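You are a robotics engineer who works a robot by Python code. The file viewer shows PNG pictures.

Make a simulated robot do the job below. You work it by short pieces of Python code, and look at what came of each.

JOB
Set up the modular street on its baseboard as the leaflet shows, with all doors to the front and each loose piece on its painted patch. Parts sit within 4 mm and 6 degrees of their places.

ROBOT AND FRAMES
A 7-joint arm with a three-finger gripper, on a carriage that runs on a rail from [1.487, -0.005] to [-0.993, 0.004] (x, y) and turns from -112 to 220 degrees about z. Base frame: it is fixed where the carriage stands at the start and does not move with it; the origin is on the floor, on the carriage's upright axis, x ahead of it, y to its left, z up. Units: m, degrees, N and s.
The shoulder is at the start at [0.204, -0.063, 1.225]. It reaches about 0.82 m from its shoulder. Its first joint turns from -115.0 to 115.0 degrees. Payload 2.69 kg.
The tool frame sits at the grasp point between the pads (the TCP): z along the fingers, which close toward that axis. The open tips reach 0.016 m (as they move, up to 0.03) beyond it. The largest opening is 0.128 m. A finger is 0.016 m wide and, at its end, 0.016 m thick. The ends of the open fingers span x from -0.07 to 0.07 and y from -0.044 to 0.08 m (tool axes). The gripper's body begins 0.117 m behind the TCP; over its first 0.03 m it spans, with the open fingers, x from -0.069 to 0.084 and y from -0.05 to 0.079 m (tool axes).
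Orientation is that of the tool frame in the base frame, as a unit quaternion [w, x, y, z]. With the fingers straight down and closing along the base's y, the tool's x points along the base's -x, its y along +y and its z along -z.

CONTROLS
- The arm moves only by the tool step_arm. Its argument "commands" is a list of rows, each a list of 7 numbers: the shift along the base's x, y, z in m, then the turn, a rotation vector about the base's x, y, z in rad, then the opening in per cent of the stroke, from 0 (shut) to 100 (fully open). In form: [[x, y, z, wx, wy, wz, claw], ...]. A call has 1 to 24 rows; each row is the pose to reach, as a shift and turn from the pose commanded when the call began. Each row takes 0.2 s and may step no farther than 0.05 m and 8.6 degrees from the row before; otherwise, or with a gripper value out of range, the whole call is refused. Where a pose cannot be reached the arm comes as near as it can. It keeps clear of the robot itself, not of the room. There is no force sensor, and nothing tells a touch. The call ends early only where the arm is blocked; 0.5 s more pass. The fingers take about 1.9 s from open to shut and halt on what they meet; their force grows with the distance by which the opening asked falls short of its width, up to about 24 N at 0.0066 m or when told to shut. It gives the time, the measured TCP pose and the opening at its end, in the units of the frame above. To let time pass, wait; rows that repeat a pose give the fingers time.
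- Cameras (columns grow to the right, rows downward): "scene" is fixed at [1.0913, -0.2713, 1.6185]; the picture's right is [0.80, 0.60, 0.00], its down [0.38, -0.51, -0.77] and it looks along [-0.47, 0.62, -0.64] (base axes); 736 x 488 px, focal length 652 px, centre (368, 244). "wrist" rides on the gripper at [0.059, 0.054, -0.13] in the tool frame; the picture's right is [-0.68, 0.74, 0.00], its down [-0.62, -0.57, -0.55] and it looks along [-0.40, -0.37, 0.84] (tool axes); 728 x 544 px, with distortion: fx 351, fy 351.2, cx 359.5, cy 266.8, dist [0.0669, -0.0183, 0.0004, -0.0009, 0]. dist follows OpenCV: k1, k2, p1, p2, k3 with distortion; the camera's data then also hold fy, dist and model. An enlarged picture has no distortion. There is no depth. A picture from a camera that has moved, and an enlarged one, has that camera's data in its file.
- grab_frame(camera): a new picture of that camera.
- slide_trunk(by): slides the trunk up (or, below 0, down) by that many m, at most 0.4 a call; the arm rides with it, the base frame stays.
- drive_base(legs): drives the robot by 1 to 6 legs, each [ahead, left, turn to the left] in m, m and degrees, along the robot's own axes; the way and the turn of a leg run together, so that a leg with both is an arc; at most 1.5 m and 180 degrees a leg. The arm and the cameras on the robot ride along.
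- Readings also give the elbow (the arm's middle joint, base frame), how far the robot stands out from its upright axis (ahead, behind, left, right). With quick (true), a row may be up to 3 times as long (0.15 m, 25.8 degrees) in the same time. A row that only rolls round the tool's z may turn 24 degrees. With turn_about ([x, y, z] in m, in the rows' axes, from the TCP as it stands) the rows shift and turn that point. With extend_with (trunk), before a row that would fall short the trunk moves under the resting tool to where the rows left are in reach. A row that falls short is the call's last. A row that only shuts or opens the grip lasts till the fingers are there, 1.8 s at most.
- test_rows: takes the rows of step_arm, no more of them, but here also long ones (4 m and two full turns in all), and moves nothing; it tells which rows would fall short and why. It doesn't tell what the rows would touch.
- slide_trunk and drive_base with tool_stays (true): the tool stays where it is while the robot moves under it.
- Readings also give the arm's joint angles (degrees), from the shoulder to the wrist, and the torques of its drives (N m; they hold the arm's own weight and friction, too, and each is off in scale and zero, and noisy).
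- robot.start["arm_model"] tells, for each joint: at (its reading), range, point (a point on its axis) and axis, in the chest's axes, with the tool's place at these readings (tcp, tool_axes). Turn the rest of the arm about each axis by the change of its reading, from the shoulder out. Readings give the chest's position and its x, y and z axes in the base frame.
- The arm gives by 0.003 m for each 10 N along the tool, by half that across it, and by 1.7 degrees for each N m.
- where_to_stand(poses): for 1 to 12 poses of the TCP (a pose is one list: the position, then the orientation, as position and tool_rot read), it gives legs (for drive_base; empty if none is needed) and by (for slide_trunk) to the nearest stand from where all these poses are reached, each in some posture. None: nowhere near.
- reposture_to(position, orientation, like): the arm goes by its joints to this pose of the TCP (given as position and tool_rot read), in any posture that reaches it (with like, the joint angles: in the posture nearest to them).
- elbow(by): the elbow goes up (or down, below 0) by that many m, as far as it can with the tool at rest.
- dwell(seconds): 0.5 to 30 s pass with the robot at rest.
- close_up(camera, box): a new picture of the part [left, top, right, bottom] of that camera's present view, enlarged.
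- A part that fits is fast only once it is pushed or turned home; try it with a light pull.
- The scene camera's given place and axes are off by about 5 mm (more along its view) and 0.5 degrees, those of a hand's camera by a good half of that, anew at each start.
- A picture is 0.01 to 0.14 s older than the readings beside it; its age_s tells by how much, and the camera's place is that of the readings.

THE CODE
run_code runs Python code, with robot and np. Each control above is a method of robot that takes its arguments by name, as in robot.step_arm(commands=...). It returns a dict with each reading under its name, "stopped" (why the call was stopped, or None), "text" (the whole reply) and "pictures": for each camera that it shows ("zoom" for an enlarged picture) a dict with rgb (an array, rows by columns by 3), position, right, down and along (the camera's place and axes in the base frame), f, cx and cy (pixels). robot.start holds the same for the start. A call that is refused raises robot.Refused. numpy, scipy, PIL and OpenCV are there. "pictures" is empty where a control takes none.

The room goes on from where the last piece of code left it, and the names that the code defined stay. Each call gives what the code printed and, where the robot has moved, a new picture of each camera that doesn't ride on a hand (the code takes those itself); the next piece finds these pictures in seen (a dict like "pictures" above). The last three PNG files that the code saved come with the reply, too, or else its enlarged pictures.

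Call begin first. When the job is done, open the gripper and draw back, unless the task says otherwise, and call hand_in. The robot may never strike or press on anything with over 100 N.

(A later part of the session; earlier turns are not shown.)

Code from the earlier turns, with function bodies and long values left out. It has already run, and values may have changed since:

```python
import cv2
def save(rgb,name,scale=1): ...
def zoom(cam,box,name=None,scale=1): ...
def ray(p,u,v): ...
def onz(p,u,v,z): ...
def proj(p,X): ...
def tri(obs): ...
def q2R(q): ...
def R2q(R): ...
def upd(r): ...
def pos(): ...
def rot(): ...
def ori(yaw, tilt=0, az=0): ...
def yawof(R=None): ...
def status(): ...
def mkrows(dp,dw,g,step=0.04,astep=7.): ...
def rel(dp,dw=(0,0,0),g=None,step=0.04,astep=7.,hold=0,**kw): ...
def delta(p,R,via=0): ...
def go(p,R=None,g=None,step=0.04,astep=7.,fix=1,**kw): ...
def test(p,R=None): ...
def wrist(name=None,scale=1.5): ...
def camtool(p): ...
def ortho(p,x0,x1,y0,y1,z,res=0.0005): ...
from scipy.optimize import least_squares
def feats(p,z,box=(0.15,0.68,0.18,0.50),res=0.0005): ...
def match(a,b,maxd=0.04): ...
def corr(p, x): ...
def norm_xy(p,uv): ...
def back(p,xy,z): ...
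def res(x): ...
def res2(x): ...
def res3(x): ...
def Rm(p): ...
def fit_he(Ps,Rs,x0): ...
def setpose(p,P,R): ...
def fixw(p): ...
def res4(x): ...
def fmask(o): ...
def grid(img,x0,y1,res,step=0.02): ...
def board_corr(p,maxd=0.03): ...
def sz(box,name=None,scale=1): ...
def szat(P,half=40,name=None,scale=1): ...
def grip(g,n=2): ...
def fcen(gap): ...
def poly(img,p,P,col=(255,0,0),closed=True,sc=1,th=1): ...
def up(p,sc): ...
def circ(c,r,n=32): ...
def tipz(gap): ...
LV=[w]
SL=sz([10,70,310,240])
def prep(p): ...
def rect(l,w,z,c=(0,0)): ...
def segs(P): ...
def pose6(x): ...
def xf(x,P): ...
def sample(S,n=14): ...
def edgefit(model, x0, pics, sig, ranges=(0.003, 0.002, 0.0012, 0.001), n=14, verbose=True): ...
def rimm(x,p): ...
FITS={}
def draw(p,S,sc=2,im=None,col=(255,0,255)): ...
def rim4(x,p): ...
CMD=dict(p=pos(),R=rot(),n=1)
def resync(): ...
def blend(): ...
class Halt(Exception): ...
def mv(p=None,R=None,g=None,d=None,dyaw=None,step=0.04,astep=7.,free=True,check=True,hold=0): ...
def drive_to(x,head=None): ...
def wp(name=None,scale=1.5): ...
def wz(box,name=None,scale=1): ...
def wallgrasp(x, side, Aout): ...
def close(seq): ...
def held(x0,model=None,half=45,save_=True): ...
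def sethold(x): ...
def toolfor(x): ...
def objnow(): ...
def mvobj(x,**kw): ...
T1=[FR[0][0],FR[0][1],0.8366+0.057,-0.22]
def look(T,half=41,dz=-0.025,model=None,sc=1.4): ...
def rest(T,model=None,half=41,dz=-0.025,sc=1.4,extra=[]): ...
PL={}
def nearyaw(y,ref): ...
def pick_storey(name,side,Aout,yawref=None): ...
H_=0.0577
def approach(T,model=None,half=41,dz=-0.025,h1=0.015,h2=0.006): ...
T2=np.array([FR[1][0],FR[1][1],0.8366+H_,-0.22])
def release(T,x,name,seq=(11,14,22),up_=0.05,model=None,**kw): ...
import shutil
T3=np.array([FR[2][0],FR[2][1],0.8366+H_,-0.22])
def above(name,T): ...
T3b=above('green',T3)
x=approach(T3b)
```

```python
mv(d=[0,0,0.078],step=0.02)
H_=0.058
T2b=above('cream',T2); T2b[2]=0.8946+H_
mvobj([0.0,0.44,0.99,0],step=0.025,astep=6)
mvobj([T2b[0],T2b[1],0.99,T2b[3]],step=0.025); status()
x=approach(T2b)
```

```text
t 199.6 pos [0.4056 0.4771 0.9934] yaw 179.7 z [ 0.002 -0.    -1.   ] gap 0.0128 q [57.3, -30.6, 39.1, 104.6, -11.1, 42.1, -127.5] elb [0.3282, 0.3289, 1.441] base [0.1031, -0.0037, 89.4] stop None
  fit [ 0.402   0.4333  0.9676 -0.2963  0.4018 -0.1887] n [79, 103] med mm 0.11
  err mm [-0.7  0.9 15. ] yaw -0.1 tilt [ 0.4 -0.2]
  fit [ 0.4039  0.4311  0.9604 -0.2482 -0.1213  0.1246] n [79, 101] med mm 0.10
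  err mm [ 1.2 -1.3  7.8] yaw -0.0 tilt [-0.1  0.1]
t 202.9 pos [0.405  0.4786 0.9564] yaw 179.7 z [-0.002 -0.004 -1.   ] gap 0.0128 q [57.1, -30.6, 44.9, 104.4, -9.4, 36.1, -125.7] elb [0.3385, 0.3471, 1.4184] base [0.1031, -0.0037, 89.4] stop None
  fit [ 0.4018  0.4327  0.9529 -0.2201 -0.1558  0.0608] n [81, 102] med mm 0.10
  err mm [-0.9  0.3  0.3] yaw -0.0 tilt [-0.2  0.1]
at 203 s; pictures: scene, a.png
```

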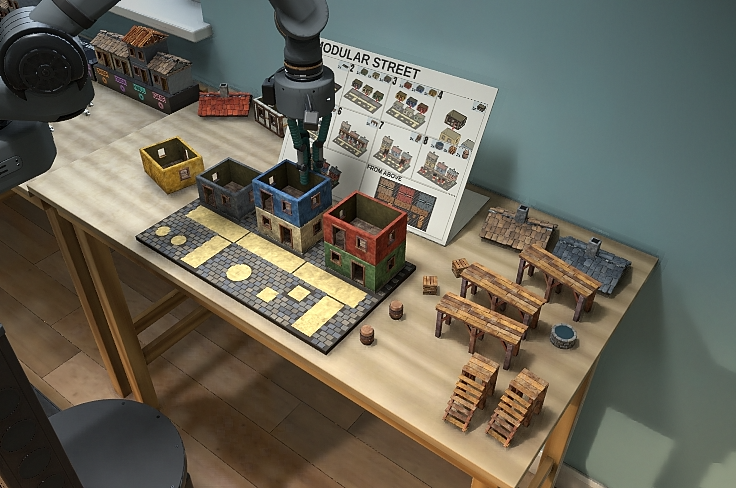

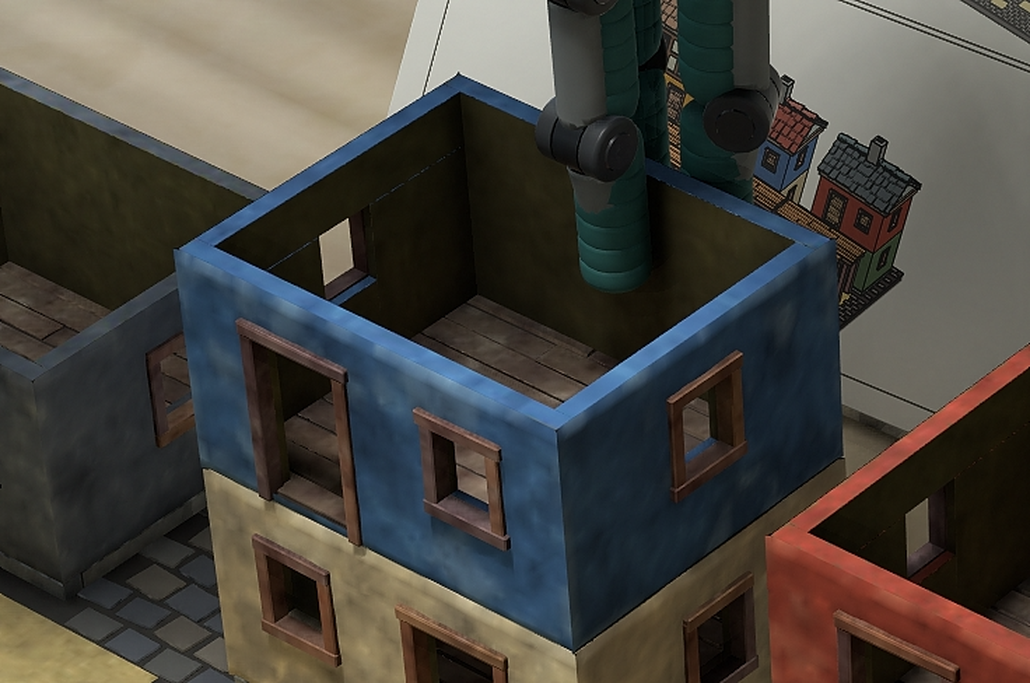

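```python
release(T2b,x,'blue'); shutil.copy('a.png','b.png')
mv(d=[0,0,0.02]); mv([0.33,0.42,1.03],ori(90))
drive_to(-0.18)
pick_storey('yellow',1,False)
```

```text
gaps [0.0142, 0.0182, 0.0279]
  fit [ 0.4024  0.4319  0.953  -0.324  -0.1589  0.0165] n [91, 109] med mm 0.10
  err mm [-0.3 -0.5  0.4] yaw -0.1 tilt [-0.2  0. ]
t 212.7 pos [0.0438 0.4225 1.0299] yaw 90.2 z [ 0.0057  0.     -1.    ] gap 0.0279 q [47.9, -25.1, 20.9, 130.3, -8.8, 33.2, -31.5] elb [-0.0083, 0.2882, 1.4968] base [-0.1797, 0.0024, 89.7] stop None
t 217.1 pos [0.0493 0.3819 0.9296] yaw -13.9 z [ 0.0002  0.002  -1.    ] gap 0.032 q [33.1, 3.4, 38.6, 142.6, 1.6, -1.5, 66.2] elb [0.0303, 0.3583, 1.4433] base [-0.1795, 0.0024, 89.7] stop None
  fit [  0.0591   0.428    0.8818 166.1571] n [86, 90] med mm 0.20
gaps [0.0181, 0.0136, 0.0131, 0.0126]
t 221.9 pos [0.0495 0.3835 0.9164] yaw -13.8 z [ 0.0005  0.004  -1.    ] gap 0.0126 q [32.2, 4.9, 42.0, 141.6, -0.3, -4.2, 68.7] elb [0.0348, 0.3672, 1.4338] base [-0.1795, 0.0024, 89.7] stop None
  fit [  0.0591   0.4279   0.9129 166.1773  -0.4485   0.0198] n [81, 80] med mm 0.11
at 222 s; pictures: scene, b.png, a.png
```

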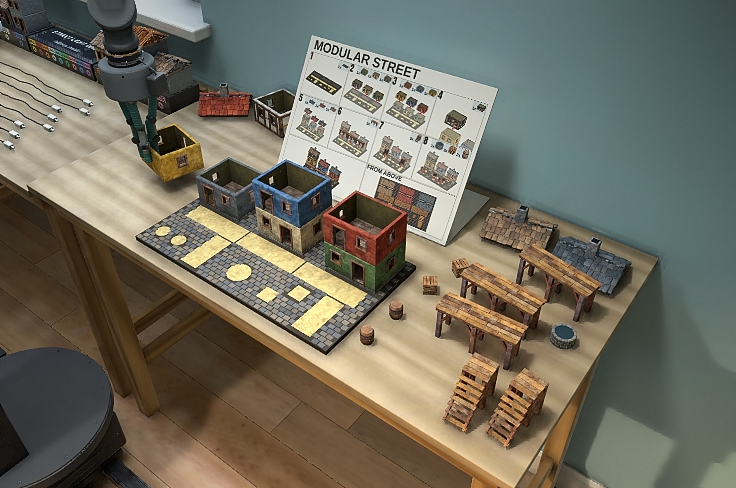

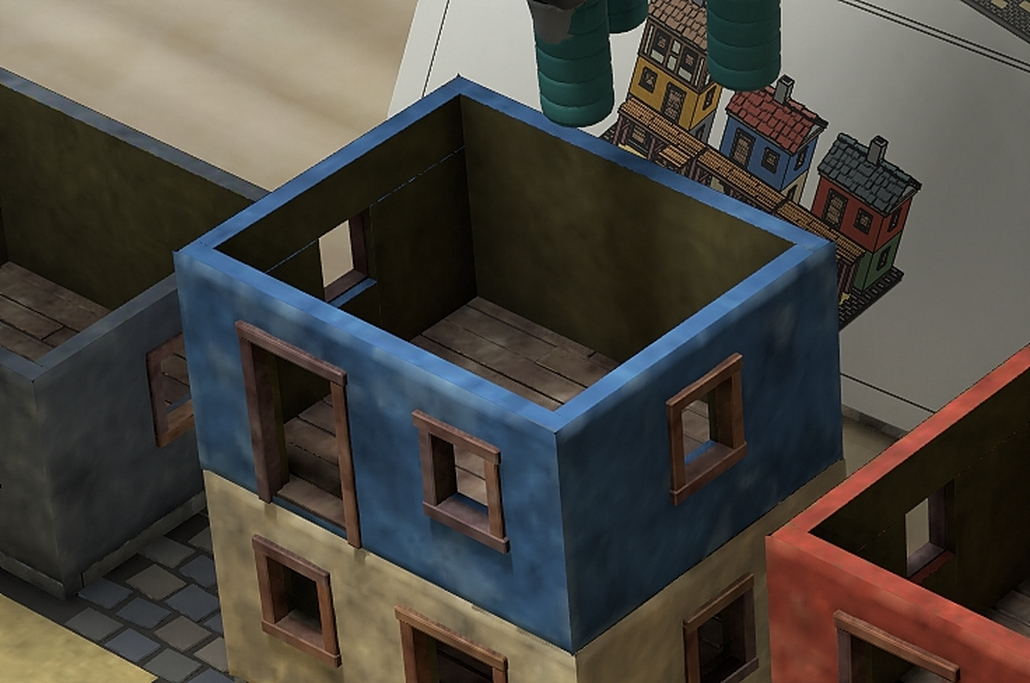

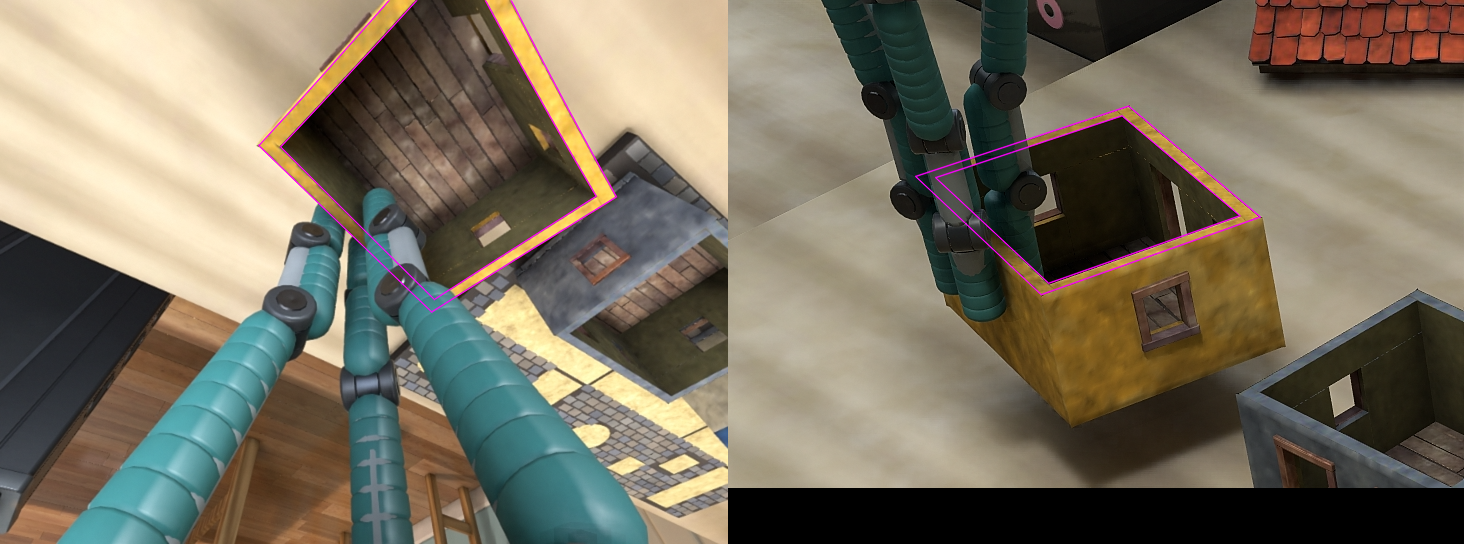

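```python
mv(d=[0,0,0.078],step=0.015); status()
T1=np.array(T1); T1b=above('grey',T1); T1b[2]=0.8946+H_
mvobj([0.05,0.46,0.99,-97],step=0.025,astep=6); status()
mvobj([0.08,0.45,0.99,0],step=0.025,astep=6); status()
mvobj([T1b[0],T1b[1],0.99,T1b[3]],step=0.025); status()
x=approach(T1b)
```

```text
t 223.5 pos [0.0489 0.3835 0.9941] yaw -13.8 z [ 0.0002  0.002  -1.    ] gap 0.0126 q [33.3, 3.2, 23.4, 142.1, -3.8, 16.7, 62.4] elb [-0.0051, 0.309, 1.4916] base [-0.1795, 0.0024, 89.7] stop None
t 227.3 pos [0.096  0.4544 0.9918] yaw 82.9 z [-0.0056  0.0003 -1.    ] gap 0.0126 q [45.8, -16.1, 33.5, 118.1, -8.0, 33.1, -31.8] elb [0.0287, 0.3328, 1.4596] base [-0.1795, 0.0024, 89.7] stop None
t 231.0 pos [0.0797 0.497  0.9922] yaw -180.0 z [ 0.    -0.004 -1.   ] gap 0.0126 q [51.1, -29.3, 38.1, 107.6, -10.5, 40.0, -122.3] elb [0.0187, 0.3504, 1.4458] base [-0.1795, 0.0024, 89.7] stop None
t 233.0 pos [0.2373 0.4779 0.9934] yaw 179.9 z [-0.    -0.002 -1.   ] gap 0.0126 q [57.3, -17.0, 49.5, 81.8, -15.4, 57.0, -145.5] elb [0.109, 0.3262, 1.4021] base [-0.1795, 0.0024, 89.7] stop None
  fit [ 0.2393  0.433   0.9671 -0.1709  0.0163 -0.0391] n [80, 98] med mm 0.15
  err mm [ 1.4 -0.1 14.5] yaw 0.0 tilt [ 0. -0.]
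  fit [ 0.2378  0.4338  0.958  -0.1064 -0.0094  0.0818] n [79, 101] med mm 0.14
  err mm [-0.1  0.7  5.4] yaw 0.1 tilt [-0.   0.1]
t 235.8 pos [0.2377 0.4792 0.9557] yaw 179.9 z [ 0.002 -0.002 -1.   ] gap 0.0126 q [57.1, -17.0, 54.1, 82.2, -13.7, 51.0, -143.4] elb [0.1159, 0.3424, 1.3793] base [-0.1795, 0.0024, 89.7] stop None
  fit [ 0.2386  0.4333  0.9533 -0.2427  0.0104 -0.1033] n [80, 99] med mm 0.15
  err mm [0.7 0.1 0.7] yaw -0.0 tilt [ 0.  -0.1]
at 236 s; pictures: scene, a.png
```

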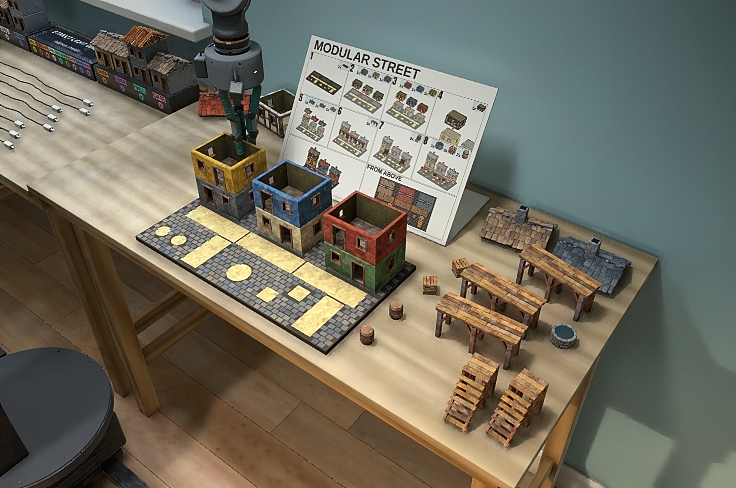

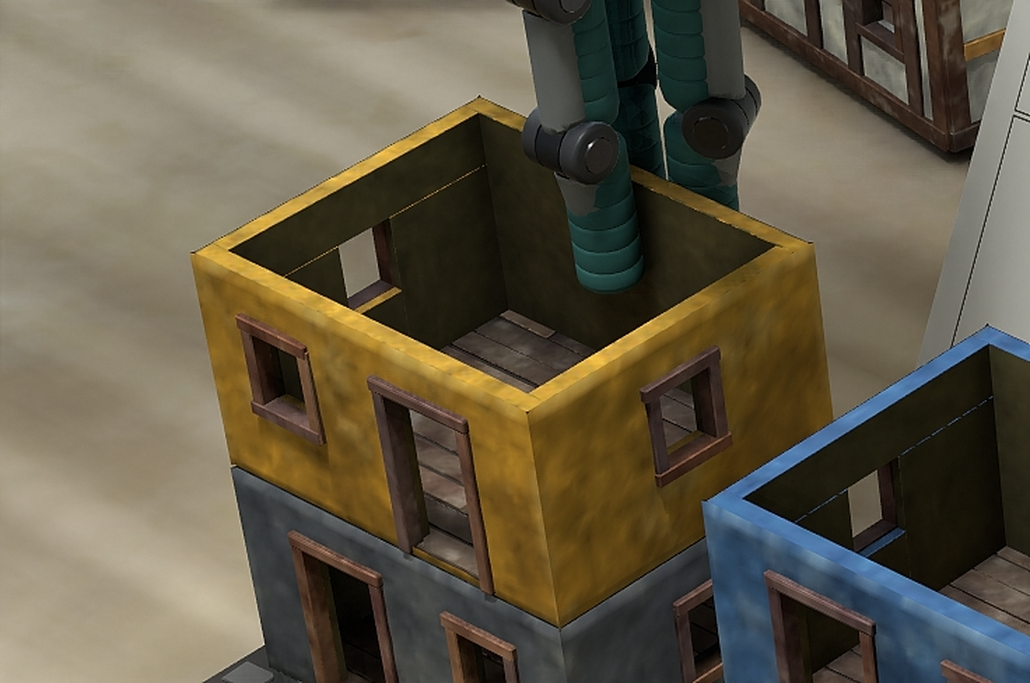

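```python
release(T1b,x,'yellow'); shutil.copy('a.png','b.png')
mv(d=[0,0,0.02]); mv([-0.1,0.5,1.03],ori(168))
drive_to(0.06)
xy,yw=wallgrasp(FITS['timber'],-1,True); print(xy,yw)
mv([xy[0],0.6,1.0],ori(yw),g=25)
mv([xy[0],xy[1],0.95],ori(yw)); status()
w=wp(); zc=szat([0.088,0.73,0.86],41)
xr=edgefit(rim4,list(FITS['timber'][:4]),[w,zc,LV[2]],[0.003,0.003,0.001,2])
save(np.hstack([draw(w,rim4(xr,w),1),np.pad(draw(zc,rim4(xr,zc),1),((0,56),(0,0),(0,0)))]),'a.png')
```

```text
gaps [0.0142, 0.018, 0.0278]
  fit [ 0.2377  0.4321  0.9533 -0.1162 -0.1681  0.0509] n [89, 108] med mm 0.25
  err mm [-0.2 -1.1  0.7] yaw 0.1 tilt [-0.2  0.1]
t 244.8 pos [0.1414 0.498  1.0297] yaw 167.8 z [-0.0046 -0.0055 -1.    ] gap 0.0278 q [37.1, -39.7, 25.8, 120.3, -9.8, 39.6, -86.2] elb [0.1488, 0.3374, 1.4843] base [0.0573, 0.0024, 89.6] stop None
[0.0802 0.701 ] -191.8701342264642
t 247.3 pos [0.0798 0.7014 0.9491] yaw 168.4 z [ 0.0032 -0.0084 -1.    ] gap 0.0323 q [14.6, -17.4, 66.0, 56.5, -18.7, 67.9, -94.5] elb [0.0876, 0.4892, 1.3228] base [0.0577, 0.0024, 89.6] stop None
  fit [  0.0885   0.7389   0.8815 -11.8311] n [66, 63, 112] med mm 0.33
at 247 s; pictures: scene, b.png, a.png
```

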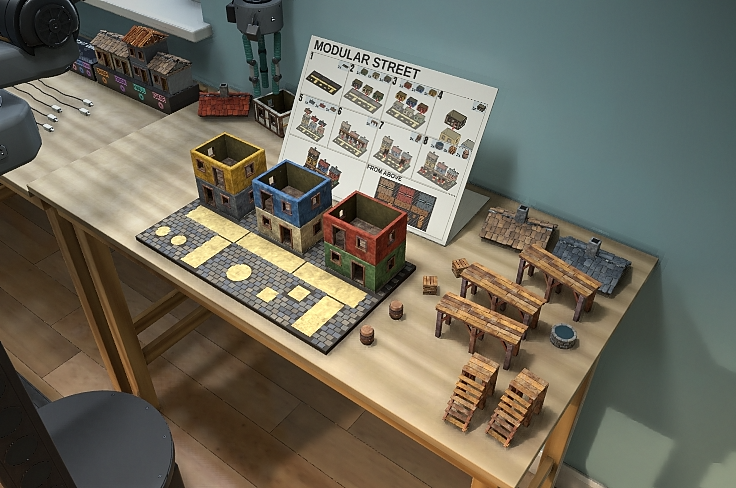

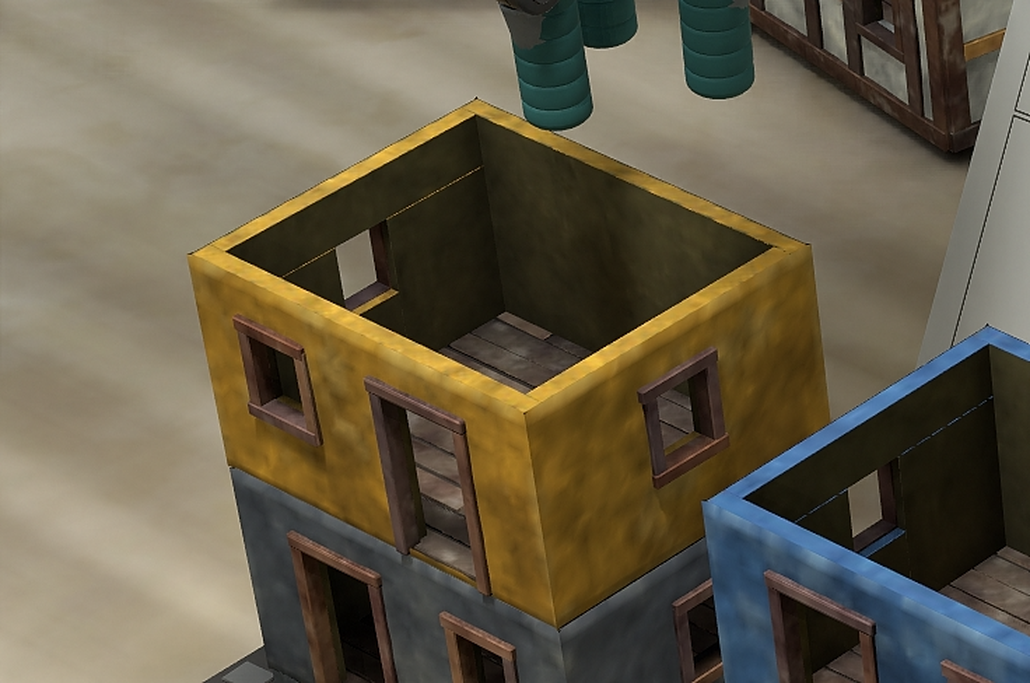

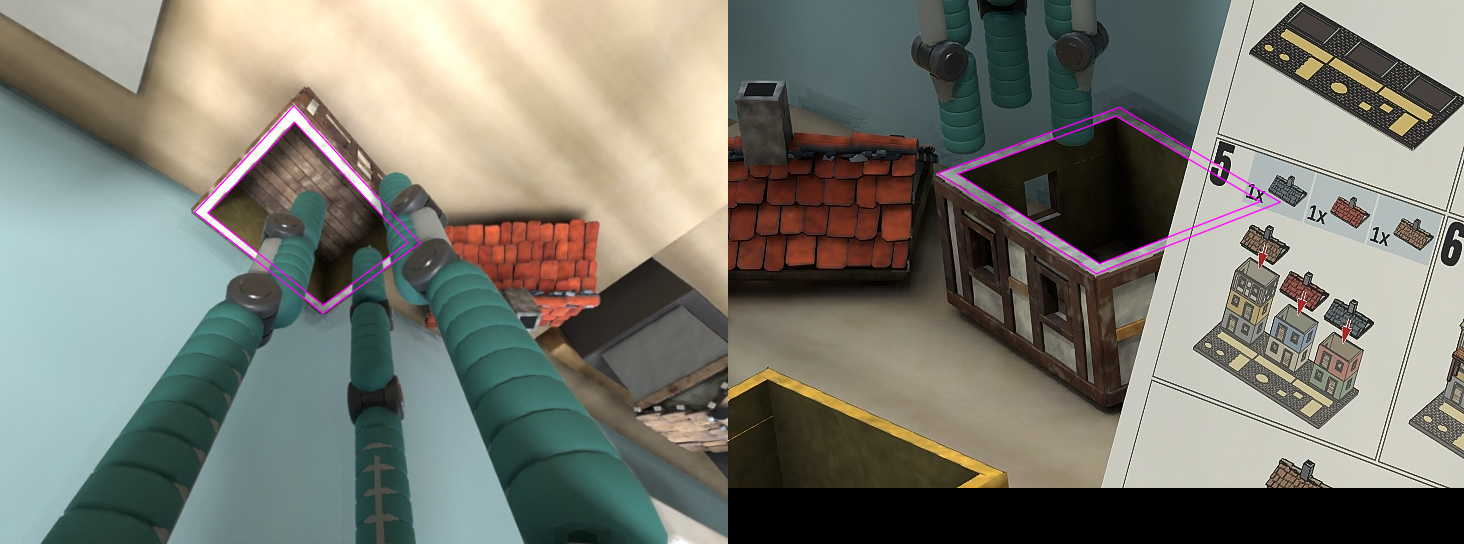

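```python
xy,yw=wallgrasp(xr,-1,True)
mv([xy[0],xy[1],0.886],ori(yw),step=0.012); status()
close([15,11,7,3])
mv(d=[0,-0.002,0.03],step=0.008); status()
xh=held([xr[0],xr[1]-0.002,0.8818+0.03,xr[3],0,0]); xh[4:]*=0.7; sethold(xh)
```

```text
t 249.0 pos [0.0796 0.7021 0.8853] yaw 168.4 z [ 0.0042  0.0016 -1.    ] gap 0.0323 q [14.1, -16.6, 74.6, 53.7, -16.4, 60.4, -92.3] elb [0.0834, 0.4966, 1.2809] base [0.0577, 0.0024, 89.6] stop None
gaps [0.0192, 0.014, 0.0134, 0.0134]
t 252.7 pos [0.0801 0.7009 0.9161] yaw 168.3 z [ 0.0004  0.004  -1.    ] gap 0.0134 q [14.8, -17.6, 69.7, 57.1, -16.8, 62.1, -92.7] elb [0.0868, 0.4923, 1.3068] base [0.0577, 0.0024, 89.6] stop None
  fit [  0.0881   0.7378   0.9123 -11.6048   0.8789  -0.0997] n [61, 57] med mm 0.20
at 253 s; pictures: scene, a.png
```

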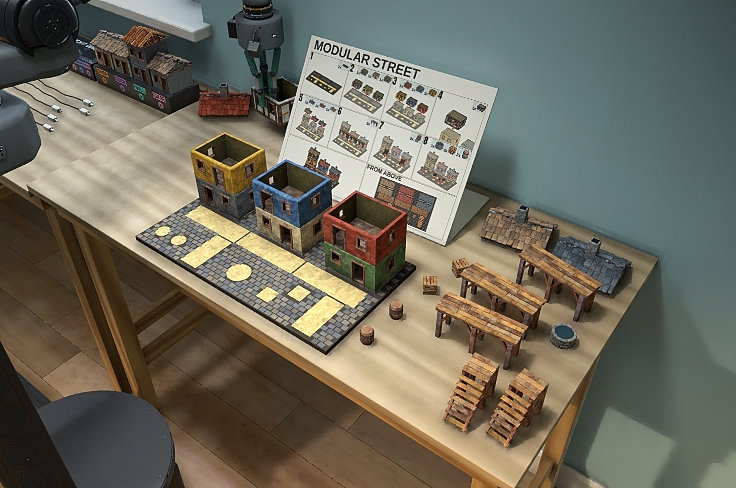

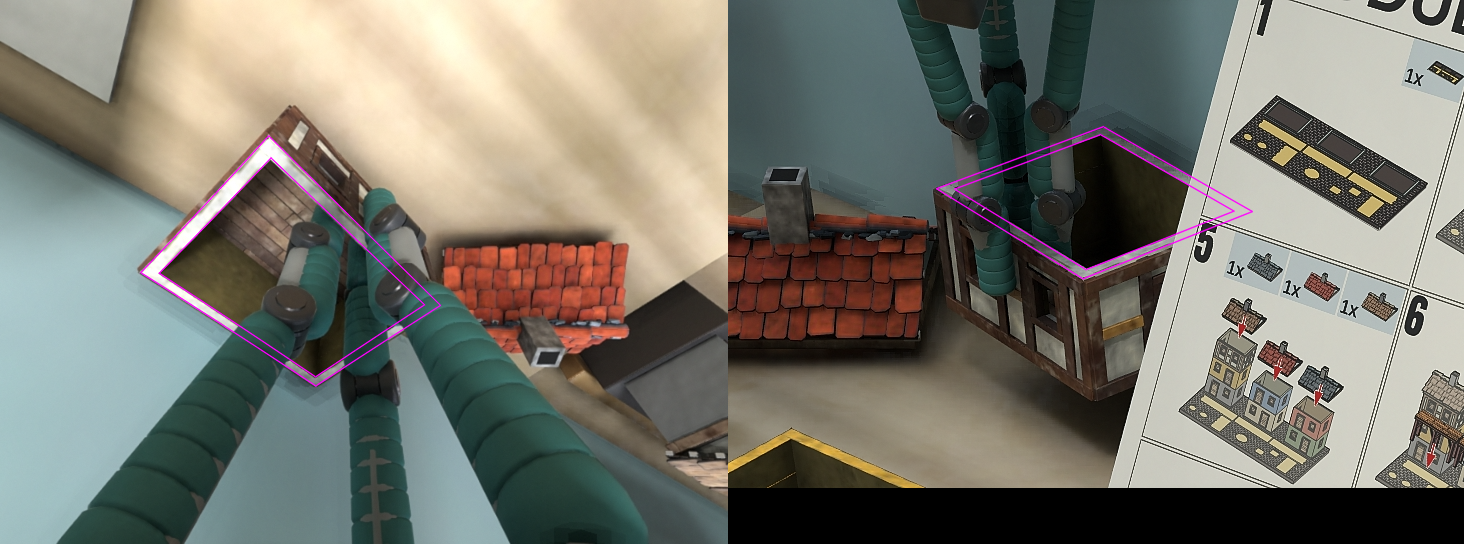

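```python
mvobj([0.07,0.66,0.98,-8],step=0.02)
mvobj([0.06,0.52,1.05,0],step=0.025)
drive_to(-0.08)
T1c=np.array([0.2378,0.4327,0.953+H_,-0.15])
mvobj([0.05,0.45,1.05,0],step=0.025)
mvobj([T1c[0],T1c[1],1.05,T1c[3]],step=0.025); status()
x=approach(T1c)
```

```text
t 258.3 pos [-0.0782  0.4836  1.0549] yaw 179.9 z [-0.    -0.008 -1.   ] gap 0.0134 q [28.5, -43.7, 19.5, 123.4, -11.3, 43.6, -86.4] elb [-0.0353, 0.3242, 1.501] base [-0.078, 0.0035, 89.5] stop None
t 262.1 pos [0.2367 0.3941 1.0542] yaw 179.5 z [ 0.006 -0.008 -1.   ] gap 0.0134 q [62.7, -29.8, 22.6, 118.1, -12.9, 45.9, -134.0] elb [0.14, 0.2525, 1.4931] base [-0.0783, 0.0035, 89.6] stop None
  fit [ 0.2377  0.4324  1.0266 -0.3267  0.2185  0.0859] n [61, 75] med mm 0.17
  err mm [-0.1 -0.3 15.6] yaw -0.2 tilt [0.2 0.1]
  fit [0.2375 0.432  1.0176 0.2107 0.1878 0.149 ] n [61, 71] med mm 0.18
  err mm [-0.3 -0.7  6.6] yaw 0.4 tilt [0.2 0.1]
t 265.3 pos [0.2376 0.395  1.0139] yaw 179.5 z [ 0.004  -0.01   -0.9999] gap 0.0134 q [62.9, -30.0, 28.7, 120.1, -10.3, 36.6, -131.4] elb [0.153, 0.2722, 1.4784] base [-0.0782, 0.0035, 89.6] stop None
  fit [ 0.2381  0.4329  1.0114 -0.3251  0.0591  0.1132] n [61, 72] med mm 0.21
  err mm [0.3 0.2 0.4] yaw -0.2 tilt [0.1 0.1]
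at 265 s; pictures: scene, a.png
```

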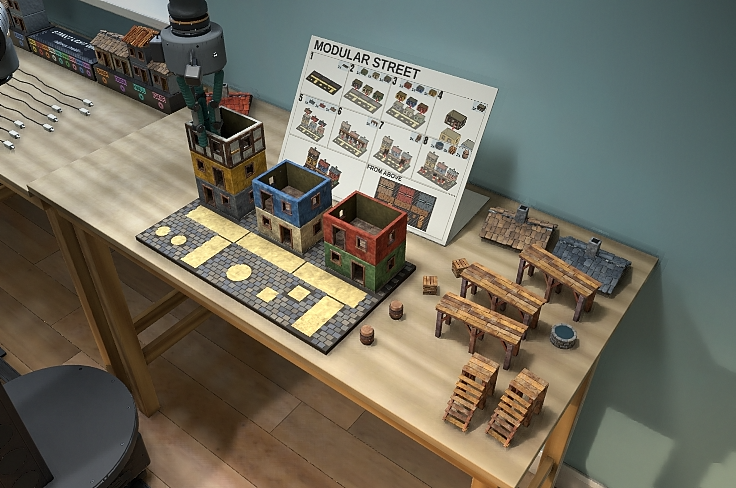

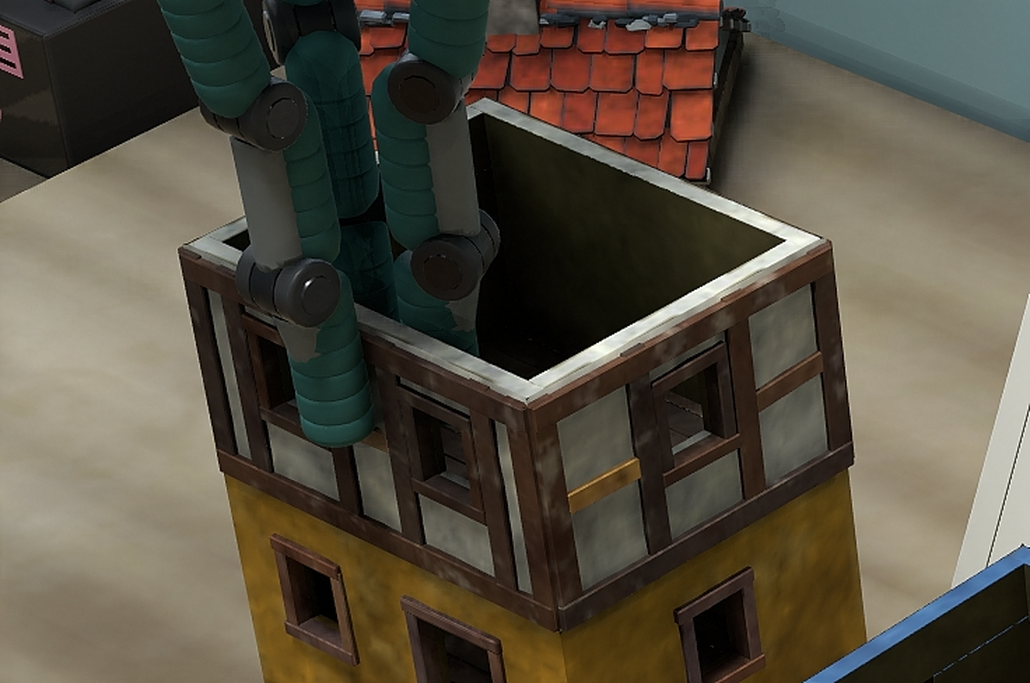

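```python
release(T1c,x,'timber'); shutil.copy('a.png','b.png')
mv(d=[0,0,0.02]); mv([0.0,0.5,1.085],ori(150),g=100)
RV=[]
for P,y in [([-0.06,0.60,0.97],130),([-0.03,0.66,0.97],200),([-0.08,0.67,0.97],70)]:
    mv(P,ori(y)); status()
    w=wp(); u,v=proj(w,[-0.075,0.695,0.86])[0]; 
    RV.append(wz([max(u-150,0),max(v-112,0),u+150,v+112]))
save(np.hstack([p['rgb'] for p in RV]),'a.png',0.85)
```

```text
gaps [0.0139, 0.018, 0.0279]
  fit [ 0.2381  0.4339  1.0106 -0.4371 -0.1888 -0.0923] n [68, 78] med mm 0.15
  err mm [ 0.3  1.2 -0.4] yaw -0.3 tilt [-0.2 -0.1]
t 273.1 pos [-0.0584  0.601   0.97  ] yaw 130.1 z [-0.0053 -0.0019 -1.    ] gap 0.1281 q [20.2, -25.5, 45.6, 98.2, -10.5, 42.2, -46.3] elb [-0.0434, 0.436, 1.4162] base [-0.0782, 0.0035, 89.5] stop None
t 275.5 pos [-0.0295  0.6601  0.9706] yaw -159.8 z [-0.0059 -0.0011 -1.    ] gap 0.1281 q [22.6, -24.2, 55.3, 75.3, -15.0, 57.9, -124.6] elb [-0.023, 0.4625, 1.3764] base [-0.0782, 0.0035, 89.6] stop None
t 279.8 pos [-0.0805  0.6706  0.9708] yaw 69.6 z [-0.0023  0.0033 -1.    ] gap 0.1281 q [9.4, -13.3, 55.2, 75.6, -15.2, 57.2, 8.5] elb [-0.07, 0.4712, 1.3756] base [-0.0782, 0.0035, 89.5] stop None
at 280 s; pictures: scene, b.png, a.png
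```

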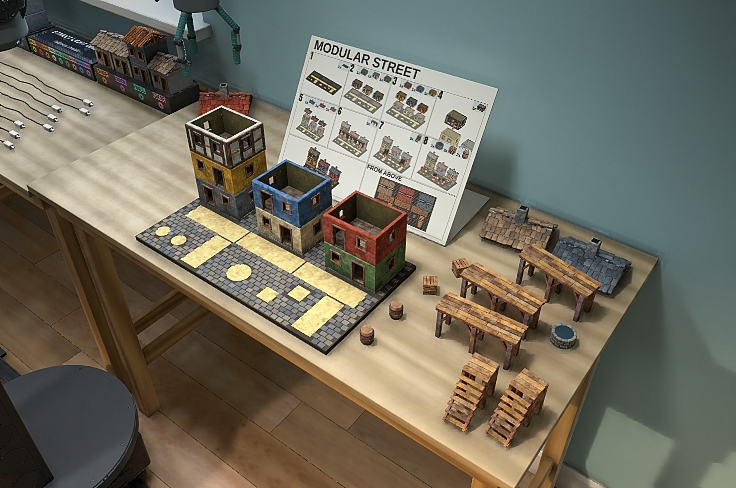

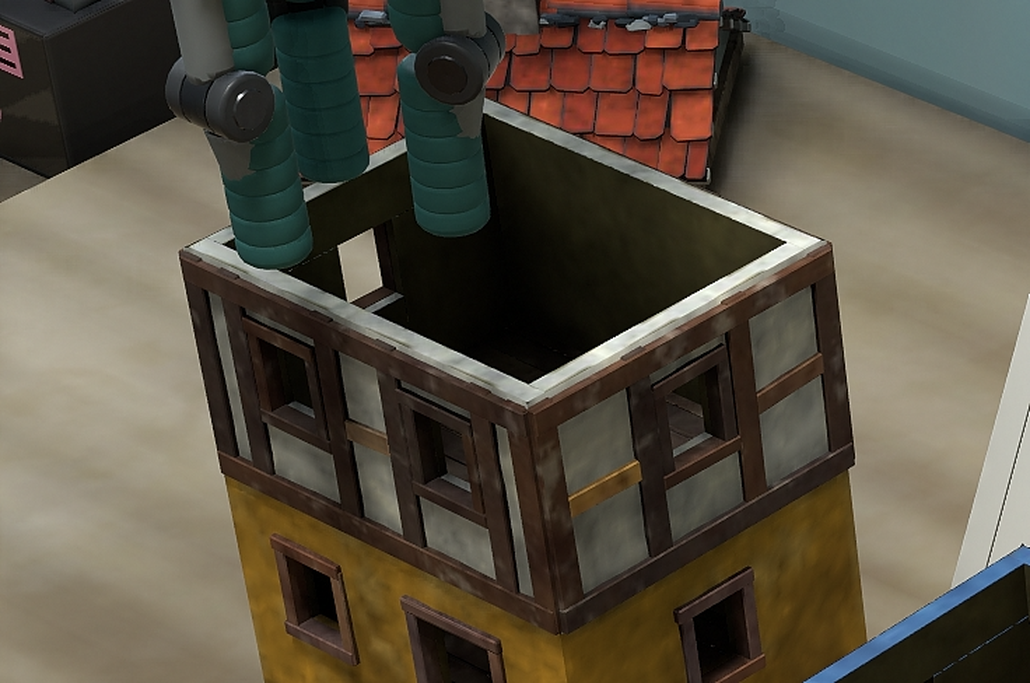

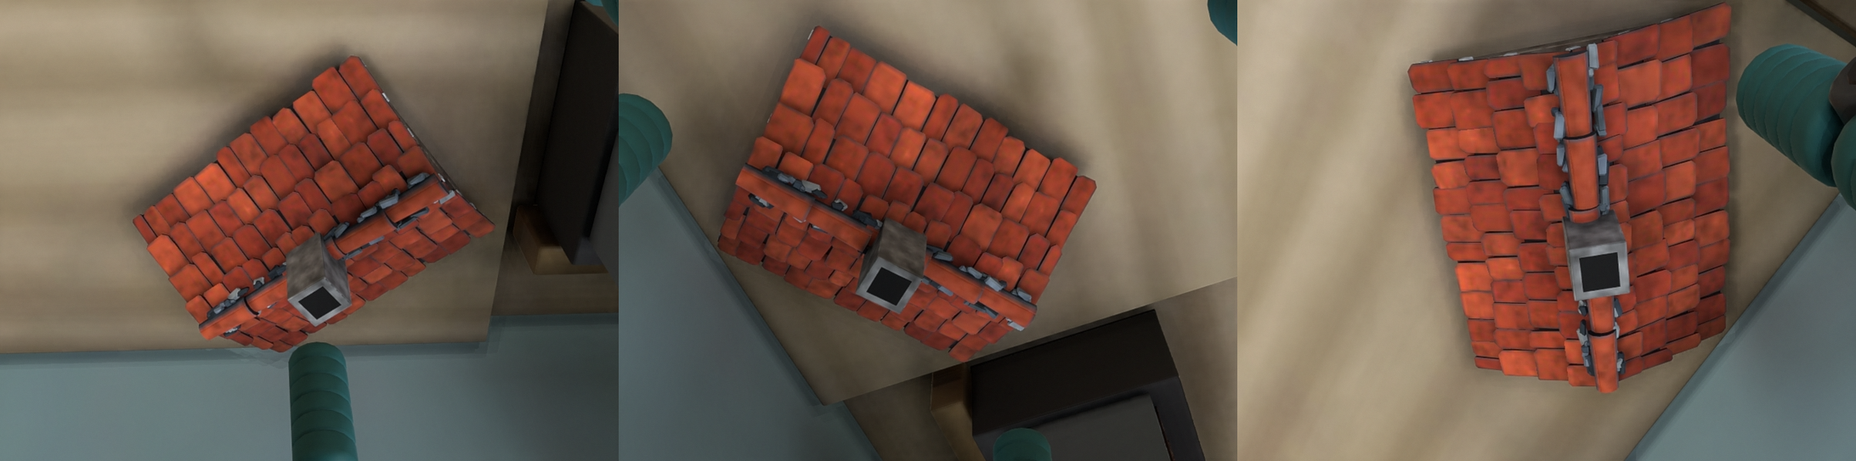

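```python
def c_(i,u,v): return (RV[i],u/0.85-728*i,v/0.85)
ct,e=tri([c_(0,318,302),c_(1,888,284),c_(2,1599,271)]); print('chimney',ct,e)
print('eave A',tri([c_(0,133,218),c_(1,815,25),c_(2,1408,66)][:2]))
print('eave B',tri([c_(0,355,56),c_(1,1098,181),c_(2,1730,4)][:2]))
print('ridge ends',tri([c_(0,200,333),c_(1,741,175),c_(2,1604,391)]),tri([c_(0,446,186),c_(1,1030,316),c_(2,1572,54)]))
def chim(x,p): return segs(xf(x[:4],rect(x[4],x[5],0)))+segs(xf(x[:4],rect(x[6],x[6],0)))
xc=edgefit(chim,list(ct)+[33,0.016,0.016,0.011],RV,[0.003,0.003,0.003,5,0.003,0.003,0.003],ranges=(0.0015,0.001,0.0007),n=8)
save(np.hstack([draw(p,chim(xc,p),1) for p in RV]),'a.png',0.85)
zb=sz([470,195,640,305],'b.png',1.5)
```

```text
chimney [-0.0772  0.71    0.8857] [np.float64(0.0008551696869035186), np.float64(0.0005391192481641278), np.float64(0.0006373029760036529)]
eave A (array([0.0023, 0.7051, 0.832 ]), [np.float64(0.0005485884311672543), np.float64(0.0005485884311673096)])
eave B (array([-0.0931,  0.6301,  0.8359]), [np.float64(0.0007612118520557899), np.float64(0.0007612118520559512)])
ridge ends (array([-0.0276,  0.7457,  0.8639]), [np.float64(0.0015975353754162872), np.float64(0.0009394049923676673), np.float64(0.0008852810031321107)]) (array([-0.1264,  0.6731,  0.8627]), [np.float64(0.0008525917958528502), np.float64(0.001413038150552288), np.float64(0.0006381911767344776)])
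  fit [-0.0773  0.7108  0.8855 36.7188  0.0178  0.0181  0.0119] n [63, 38, 64] med mm 0.15
at 280 s; pictures: a.png, b.png
```

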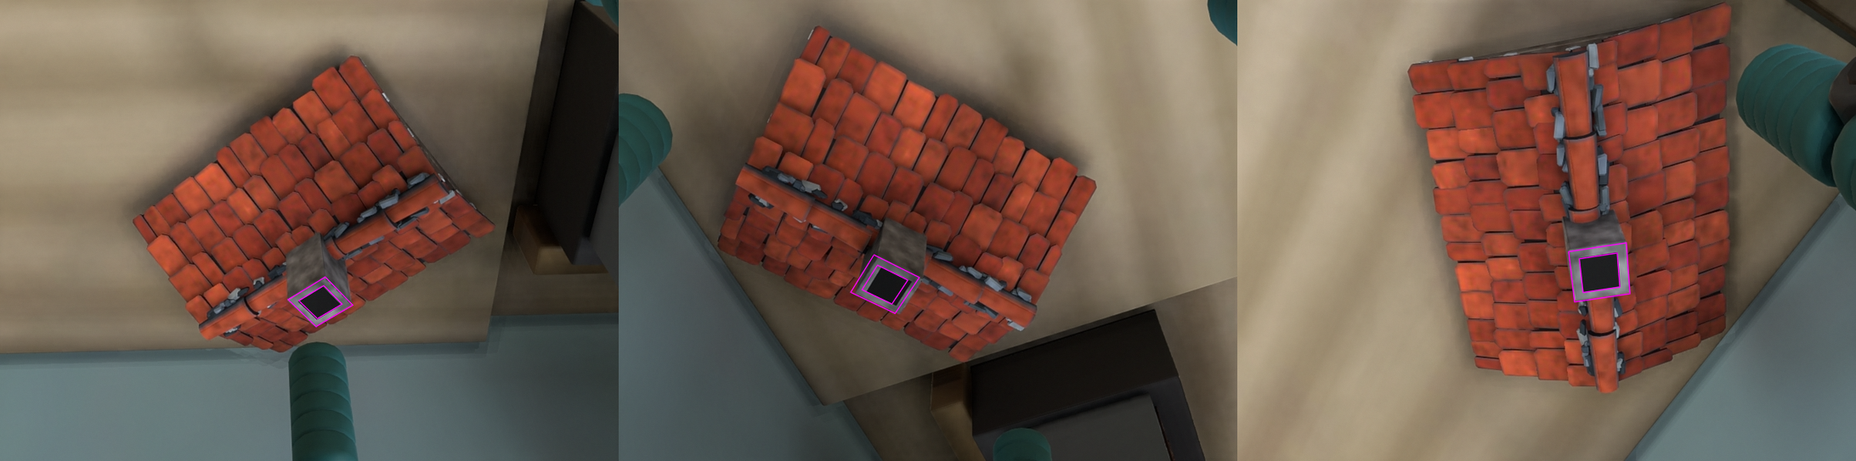

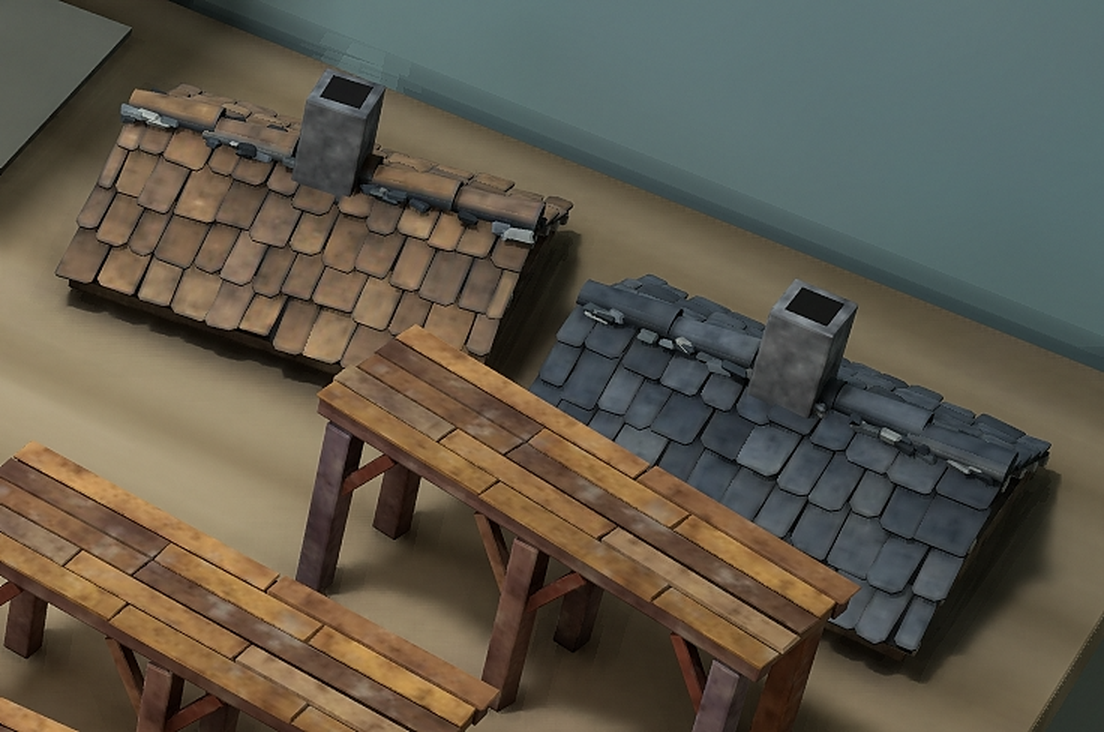

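```python
def planeimg(p,x,pl,res):
    o,a,b,la,lb=pl; ua=np.arange(0,la,res); ub=np.arange(0,lb,res); U,Vv=np.meshgrid(ua,ub)
    P=np.array(o)+U.reshape(-1,1)*np.array(a)+Vv.reshape(-1,1)*np.array(b)
    uv=proj(p,xf(x,P)).astype(np.float32).reshape(U.shape+(2,)); prep(p)
    im=cv2.remap(p['sm'],uv[...,0],uv[...,1],cv2.INTER_LINEAR)
    bad=cv2.remap(p['fm'].astype(np.uint8),uv[...,0],uv[...,1],cv2.INTER_NEAREST,borderMode=cv2.BORDER_CONSTANT,borderValue=1)
    return im,bad
def faces(p,x,pl):
    t,R=pose6(x); nrm=R.apply(np.cross(pl[1],pl[2])); d=p['position']-xf(x,np.array(pl[0])+np.array(pl[1])*pl[3]/2+np.array(pl[2])*pl[4]/2)
    return nrm@d/np.linalg.norm(d)
def track(pairs,planes,x0,sig=(0.004,0.004,0.004,4,3,3),res=0.0003,ps=0.011,sr=(0.005,0.002,0.0015),thr=0.75):
    # pairs: (ref picture, pose in it, new picture)
    x=np.array(x0,float); x0=x.copy(); sig=np.array(sig); h=int(ps/res/2)
    for srr in sr:
        m=int(srr/res); obs=[]
        for ref,xr,new in pairs:
            PP=[];UV=[]
            for pl in planes:
                if faces(ref,xr,pl)<0.25 or faces(new,x,pl)<0.25: continue
                A,ba=planeimg(ref,xr,pl,res)
                o,a,b=map(np.array,pl[:3]); pl2=(o-(a+b)*m*res,a,b,pl[3]+(2*m+1)*res,pl[4]+(2*m+1)*res)
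                B,bb=planeimg(new,x,pl2,res)
                for i in range(h,A.shape[0]-h,h):
                    for j in range(h,A.shape[1]-h,h):
                        if ba[i-h:i+h,j-h:j+h].any() or bb[i+m-h:i+m+h,j+m-h:j+m+h].any(): continue
                        t=A[i-h:i+h,j-h:j+h]
                        if t.mean(2).std()<0.25: continue
                        c=cv2.matchTemplate(B[i-h:i+h+2*m,j-h:j+h+2*m],t,cv2.TM_CCOEFF_NORMED)
                        _,mx,_,(u,v)=cv2.minMaxLoc(c)
                        if mx<thr or u in(0,c.shape[1]-1) or v in(0,c.shape[0]-1): continue
                        du=0.5*(c[v,u-1]-c[v,u+1])/(c[v,u-1]-2*mx+c[v,u+1]-1e-9); dv=0.5*(c[v-1,u]-c[v+1,u])/(c[v-1,u]-2*mx+c[v+1,u]-1e-9)
                        P=o+a*j*res+b*i*res; PP.append(P); UV.append(P+a*(u+du-m)*res+b*(v+dv-m)*res)
            if PP:
                W=xf(x,np.array(UV)); obs.append((new,np.array(PP),proj(new,W),new['f']/((W-new['position'])@new['along'])))
        if not obs: print('no matches'); return x
        f=lambda x:np.concatenate([((proj(p,xf(x,P))-uv)/k[:,None]/0.0003).ravel() for p,P,uv,k in obs]+[(x-x0)/sig])
        x=least_squares(f,x,loss='cauchy',x_scale=sig).x
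    print('  track',x.round(4),'n',[len(o[1]) for o in obs],'med mm %.2f'%(np.median(np.abs(f(x)))*0.3)); return x
al=np.arctan2(0.028,0.052); ca,sa=np.cos(al),np.sin(al); sl=0.052/ca
ROOFP=[((-0.06,-0.052,-0.052),(1,0,0),(0,ca,sa),0.12,sl),((0.06,0.052,-0.052),(-1,0,0),(0,-ca,sa),0.12,sl)]
def roofm(x,p):
    E=rect(0.122,0.104,-0.052); return segs(xf(x,rect(0.018,0.018,0)))+segs(xf(x,E))[::2]+[tuple(xf(x,np.array([[-0.061,0,-0.022],[0.061,0,-0.022]])))]
def chim4(x,p): return segs(xf(x,rect(0.018,0.018,0)))+segs(xf(x,rect(0.0119,0.0119,0)))
def chimgrasp(x,yawoff):
    yw=x[3]+yawoff; a=np.radians(yw+90); return np.array(x[:2])-0.0021*np.array([np.cos(a),np.sin(a)]),yw
def wzat(P,half=100,name=None):
    w=wp(); u,v=proj(w,P)[0]; hw=half*728/544; u=np.clip(u,hw,728-hw); v=np.clip(v,half,544-half)
    return wz([u-hw,v-half,u+hw,v+half],name)
mv([-0.07,0.66,0.97],ori(150))
xy,yw=chimgrasp(xc,180)
mv([-0.06,0.66,0.96],ori(yw))
mv([xy[0],xy[1],0.94],ori(yw),g=50); status()
z1=wzat(xc[:3],50); xc1=edgefit(chim4,xc[:4],[z1],[0.002,0.002,0.0001,3],ranges=(0.0015,0.001,0.0005))
z2=wzat(xc[:3]-[0,0,0.03],130)
save(np.hstack([draw(z1,chim4(xc1,None),1),draw(z2,roofm(xc1,None),1)]),'a.png')
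```

```text
t 286.0 pos [-0.0785  0.7125  0.9401] yaw -143.4 z [ 0.0013  0.0025 -1.    ] gap 0.0635 q [12.9, -17.4, 69.2, 51.7, -19.2, 69.2, -141.4] elb [-0.0645, 0.4937, 1.3126] base [-0.0782, 0.0035, 89.6] stop None
  fit [-0.0761  0.7114  0.8855 36.6647] n [81] med mm 0.05
at 286 s; pictures: scene, a.png
```

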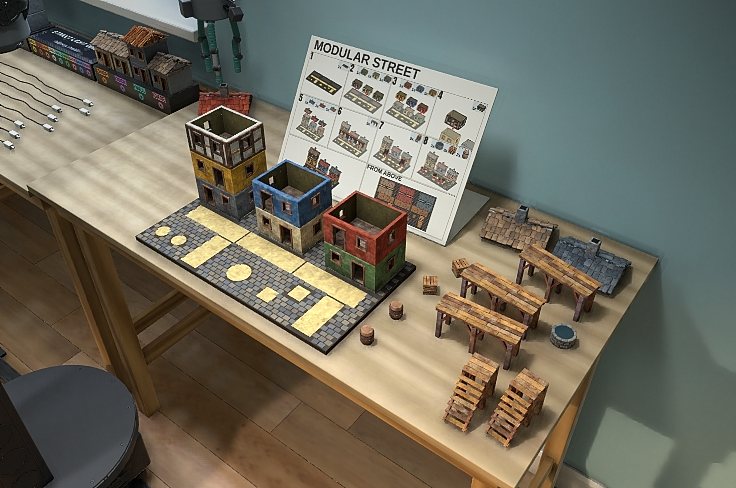

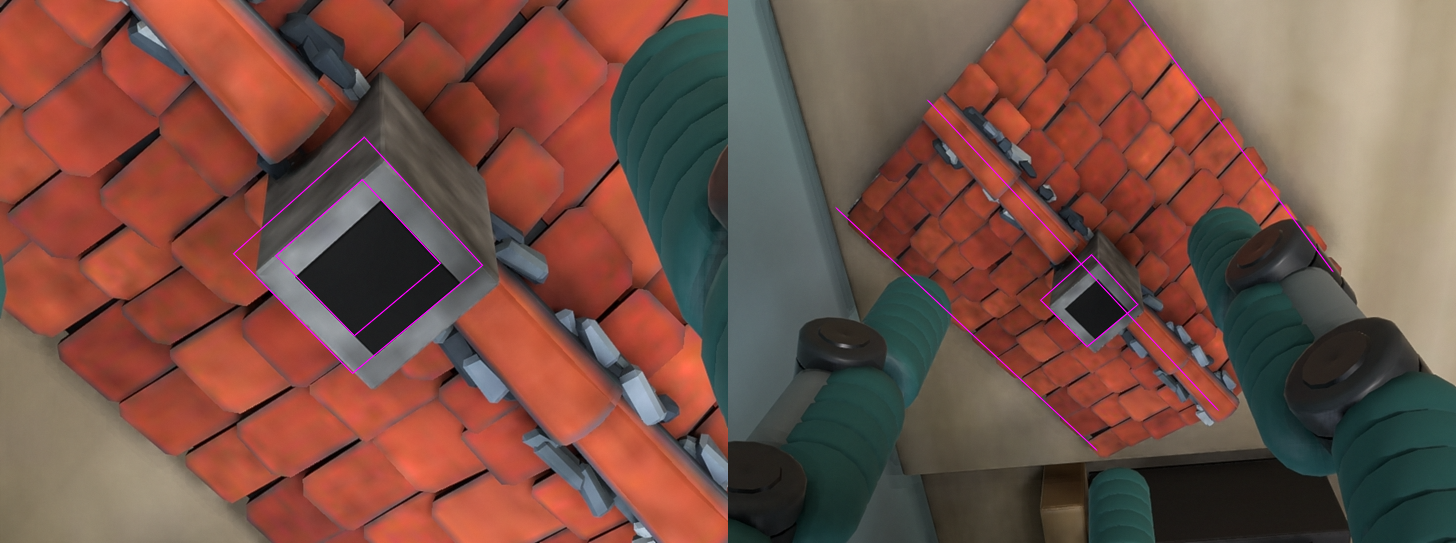

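```python
xc1=edgefit(chim4,[-0.0785,0.7096,0.8855,36.7],[z1],[0.002,0.002,0.0001,3],ranges=(0.001,0.0005))
for p in RV: edgefit(chim4,[-0.0775,0.7103,0.8855,36.7],[p],[0.002,0.002,0.0001,3],ranges=(0.0012,0.001,0.0005))
xa_=edgefit(chim4,[-0.0778,0.7102,0.8855,36.7],RV+[z1,SL],[0.002,0.002,0.002,3],ranges=(0.0012,0.001))
save(np.hstack([draw(z1,chim4(xc1,None),1),draw(z2,roofm(xc1,None),1)]),'a.png')
print(CMD['p'],pos())
```

```text
fit [-0.0785  0.7096  0.8855 36.9876] n [112] med mm 0.07
  fit [-0.077   0.7112  0.8855 36.4619] n [112] med mm 0.07
  fit [-0.0786  0.7098  0.8855 36.7843] n [112] med mm 0.05
  fit [-0.0776  0.7107  0.8855 36.3531] n [112] med mm 0.06
  fit [-0.0778  0.7095  0.8869 36.9724] n [103, 112, 112, 112, 112] med mm 0.18
[-0.0786  0.7125  0.94  ] [-0.0785  0.7125  0.9401]
at 286 s; pictures: a.png
```

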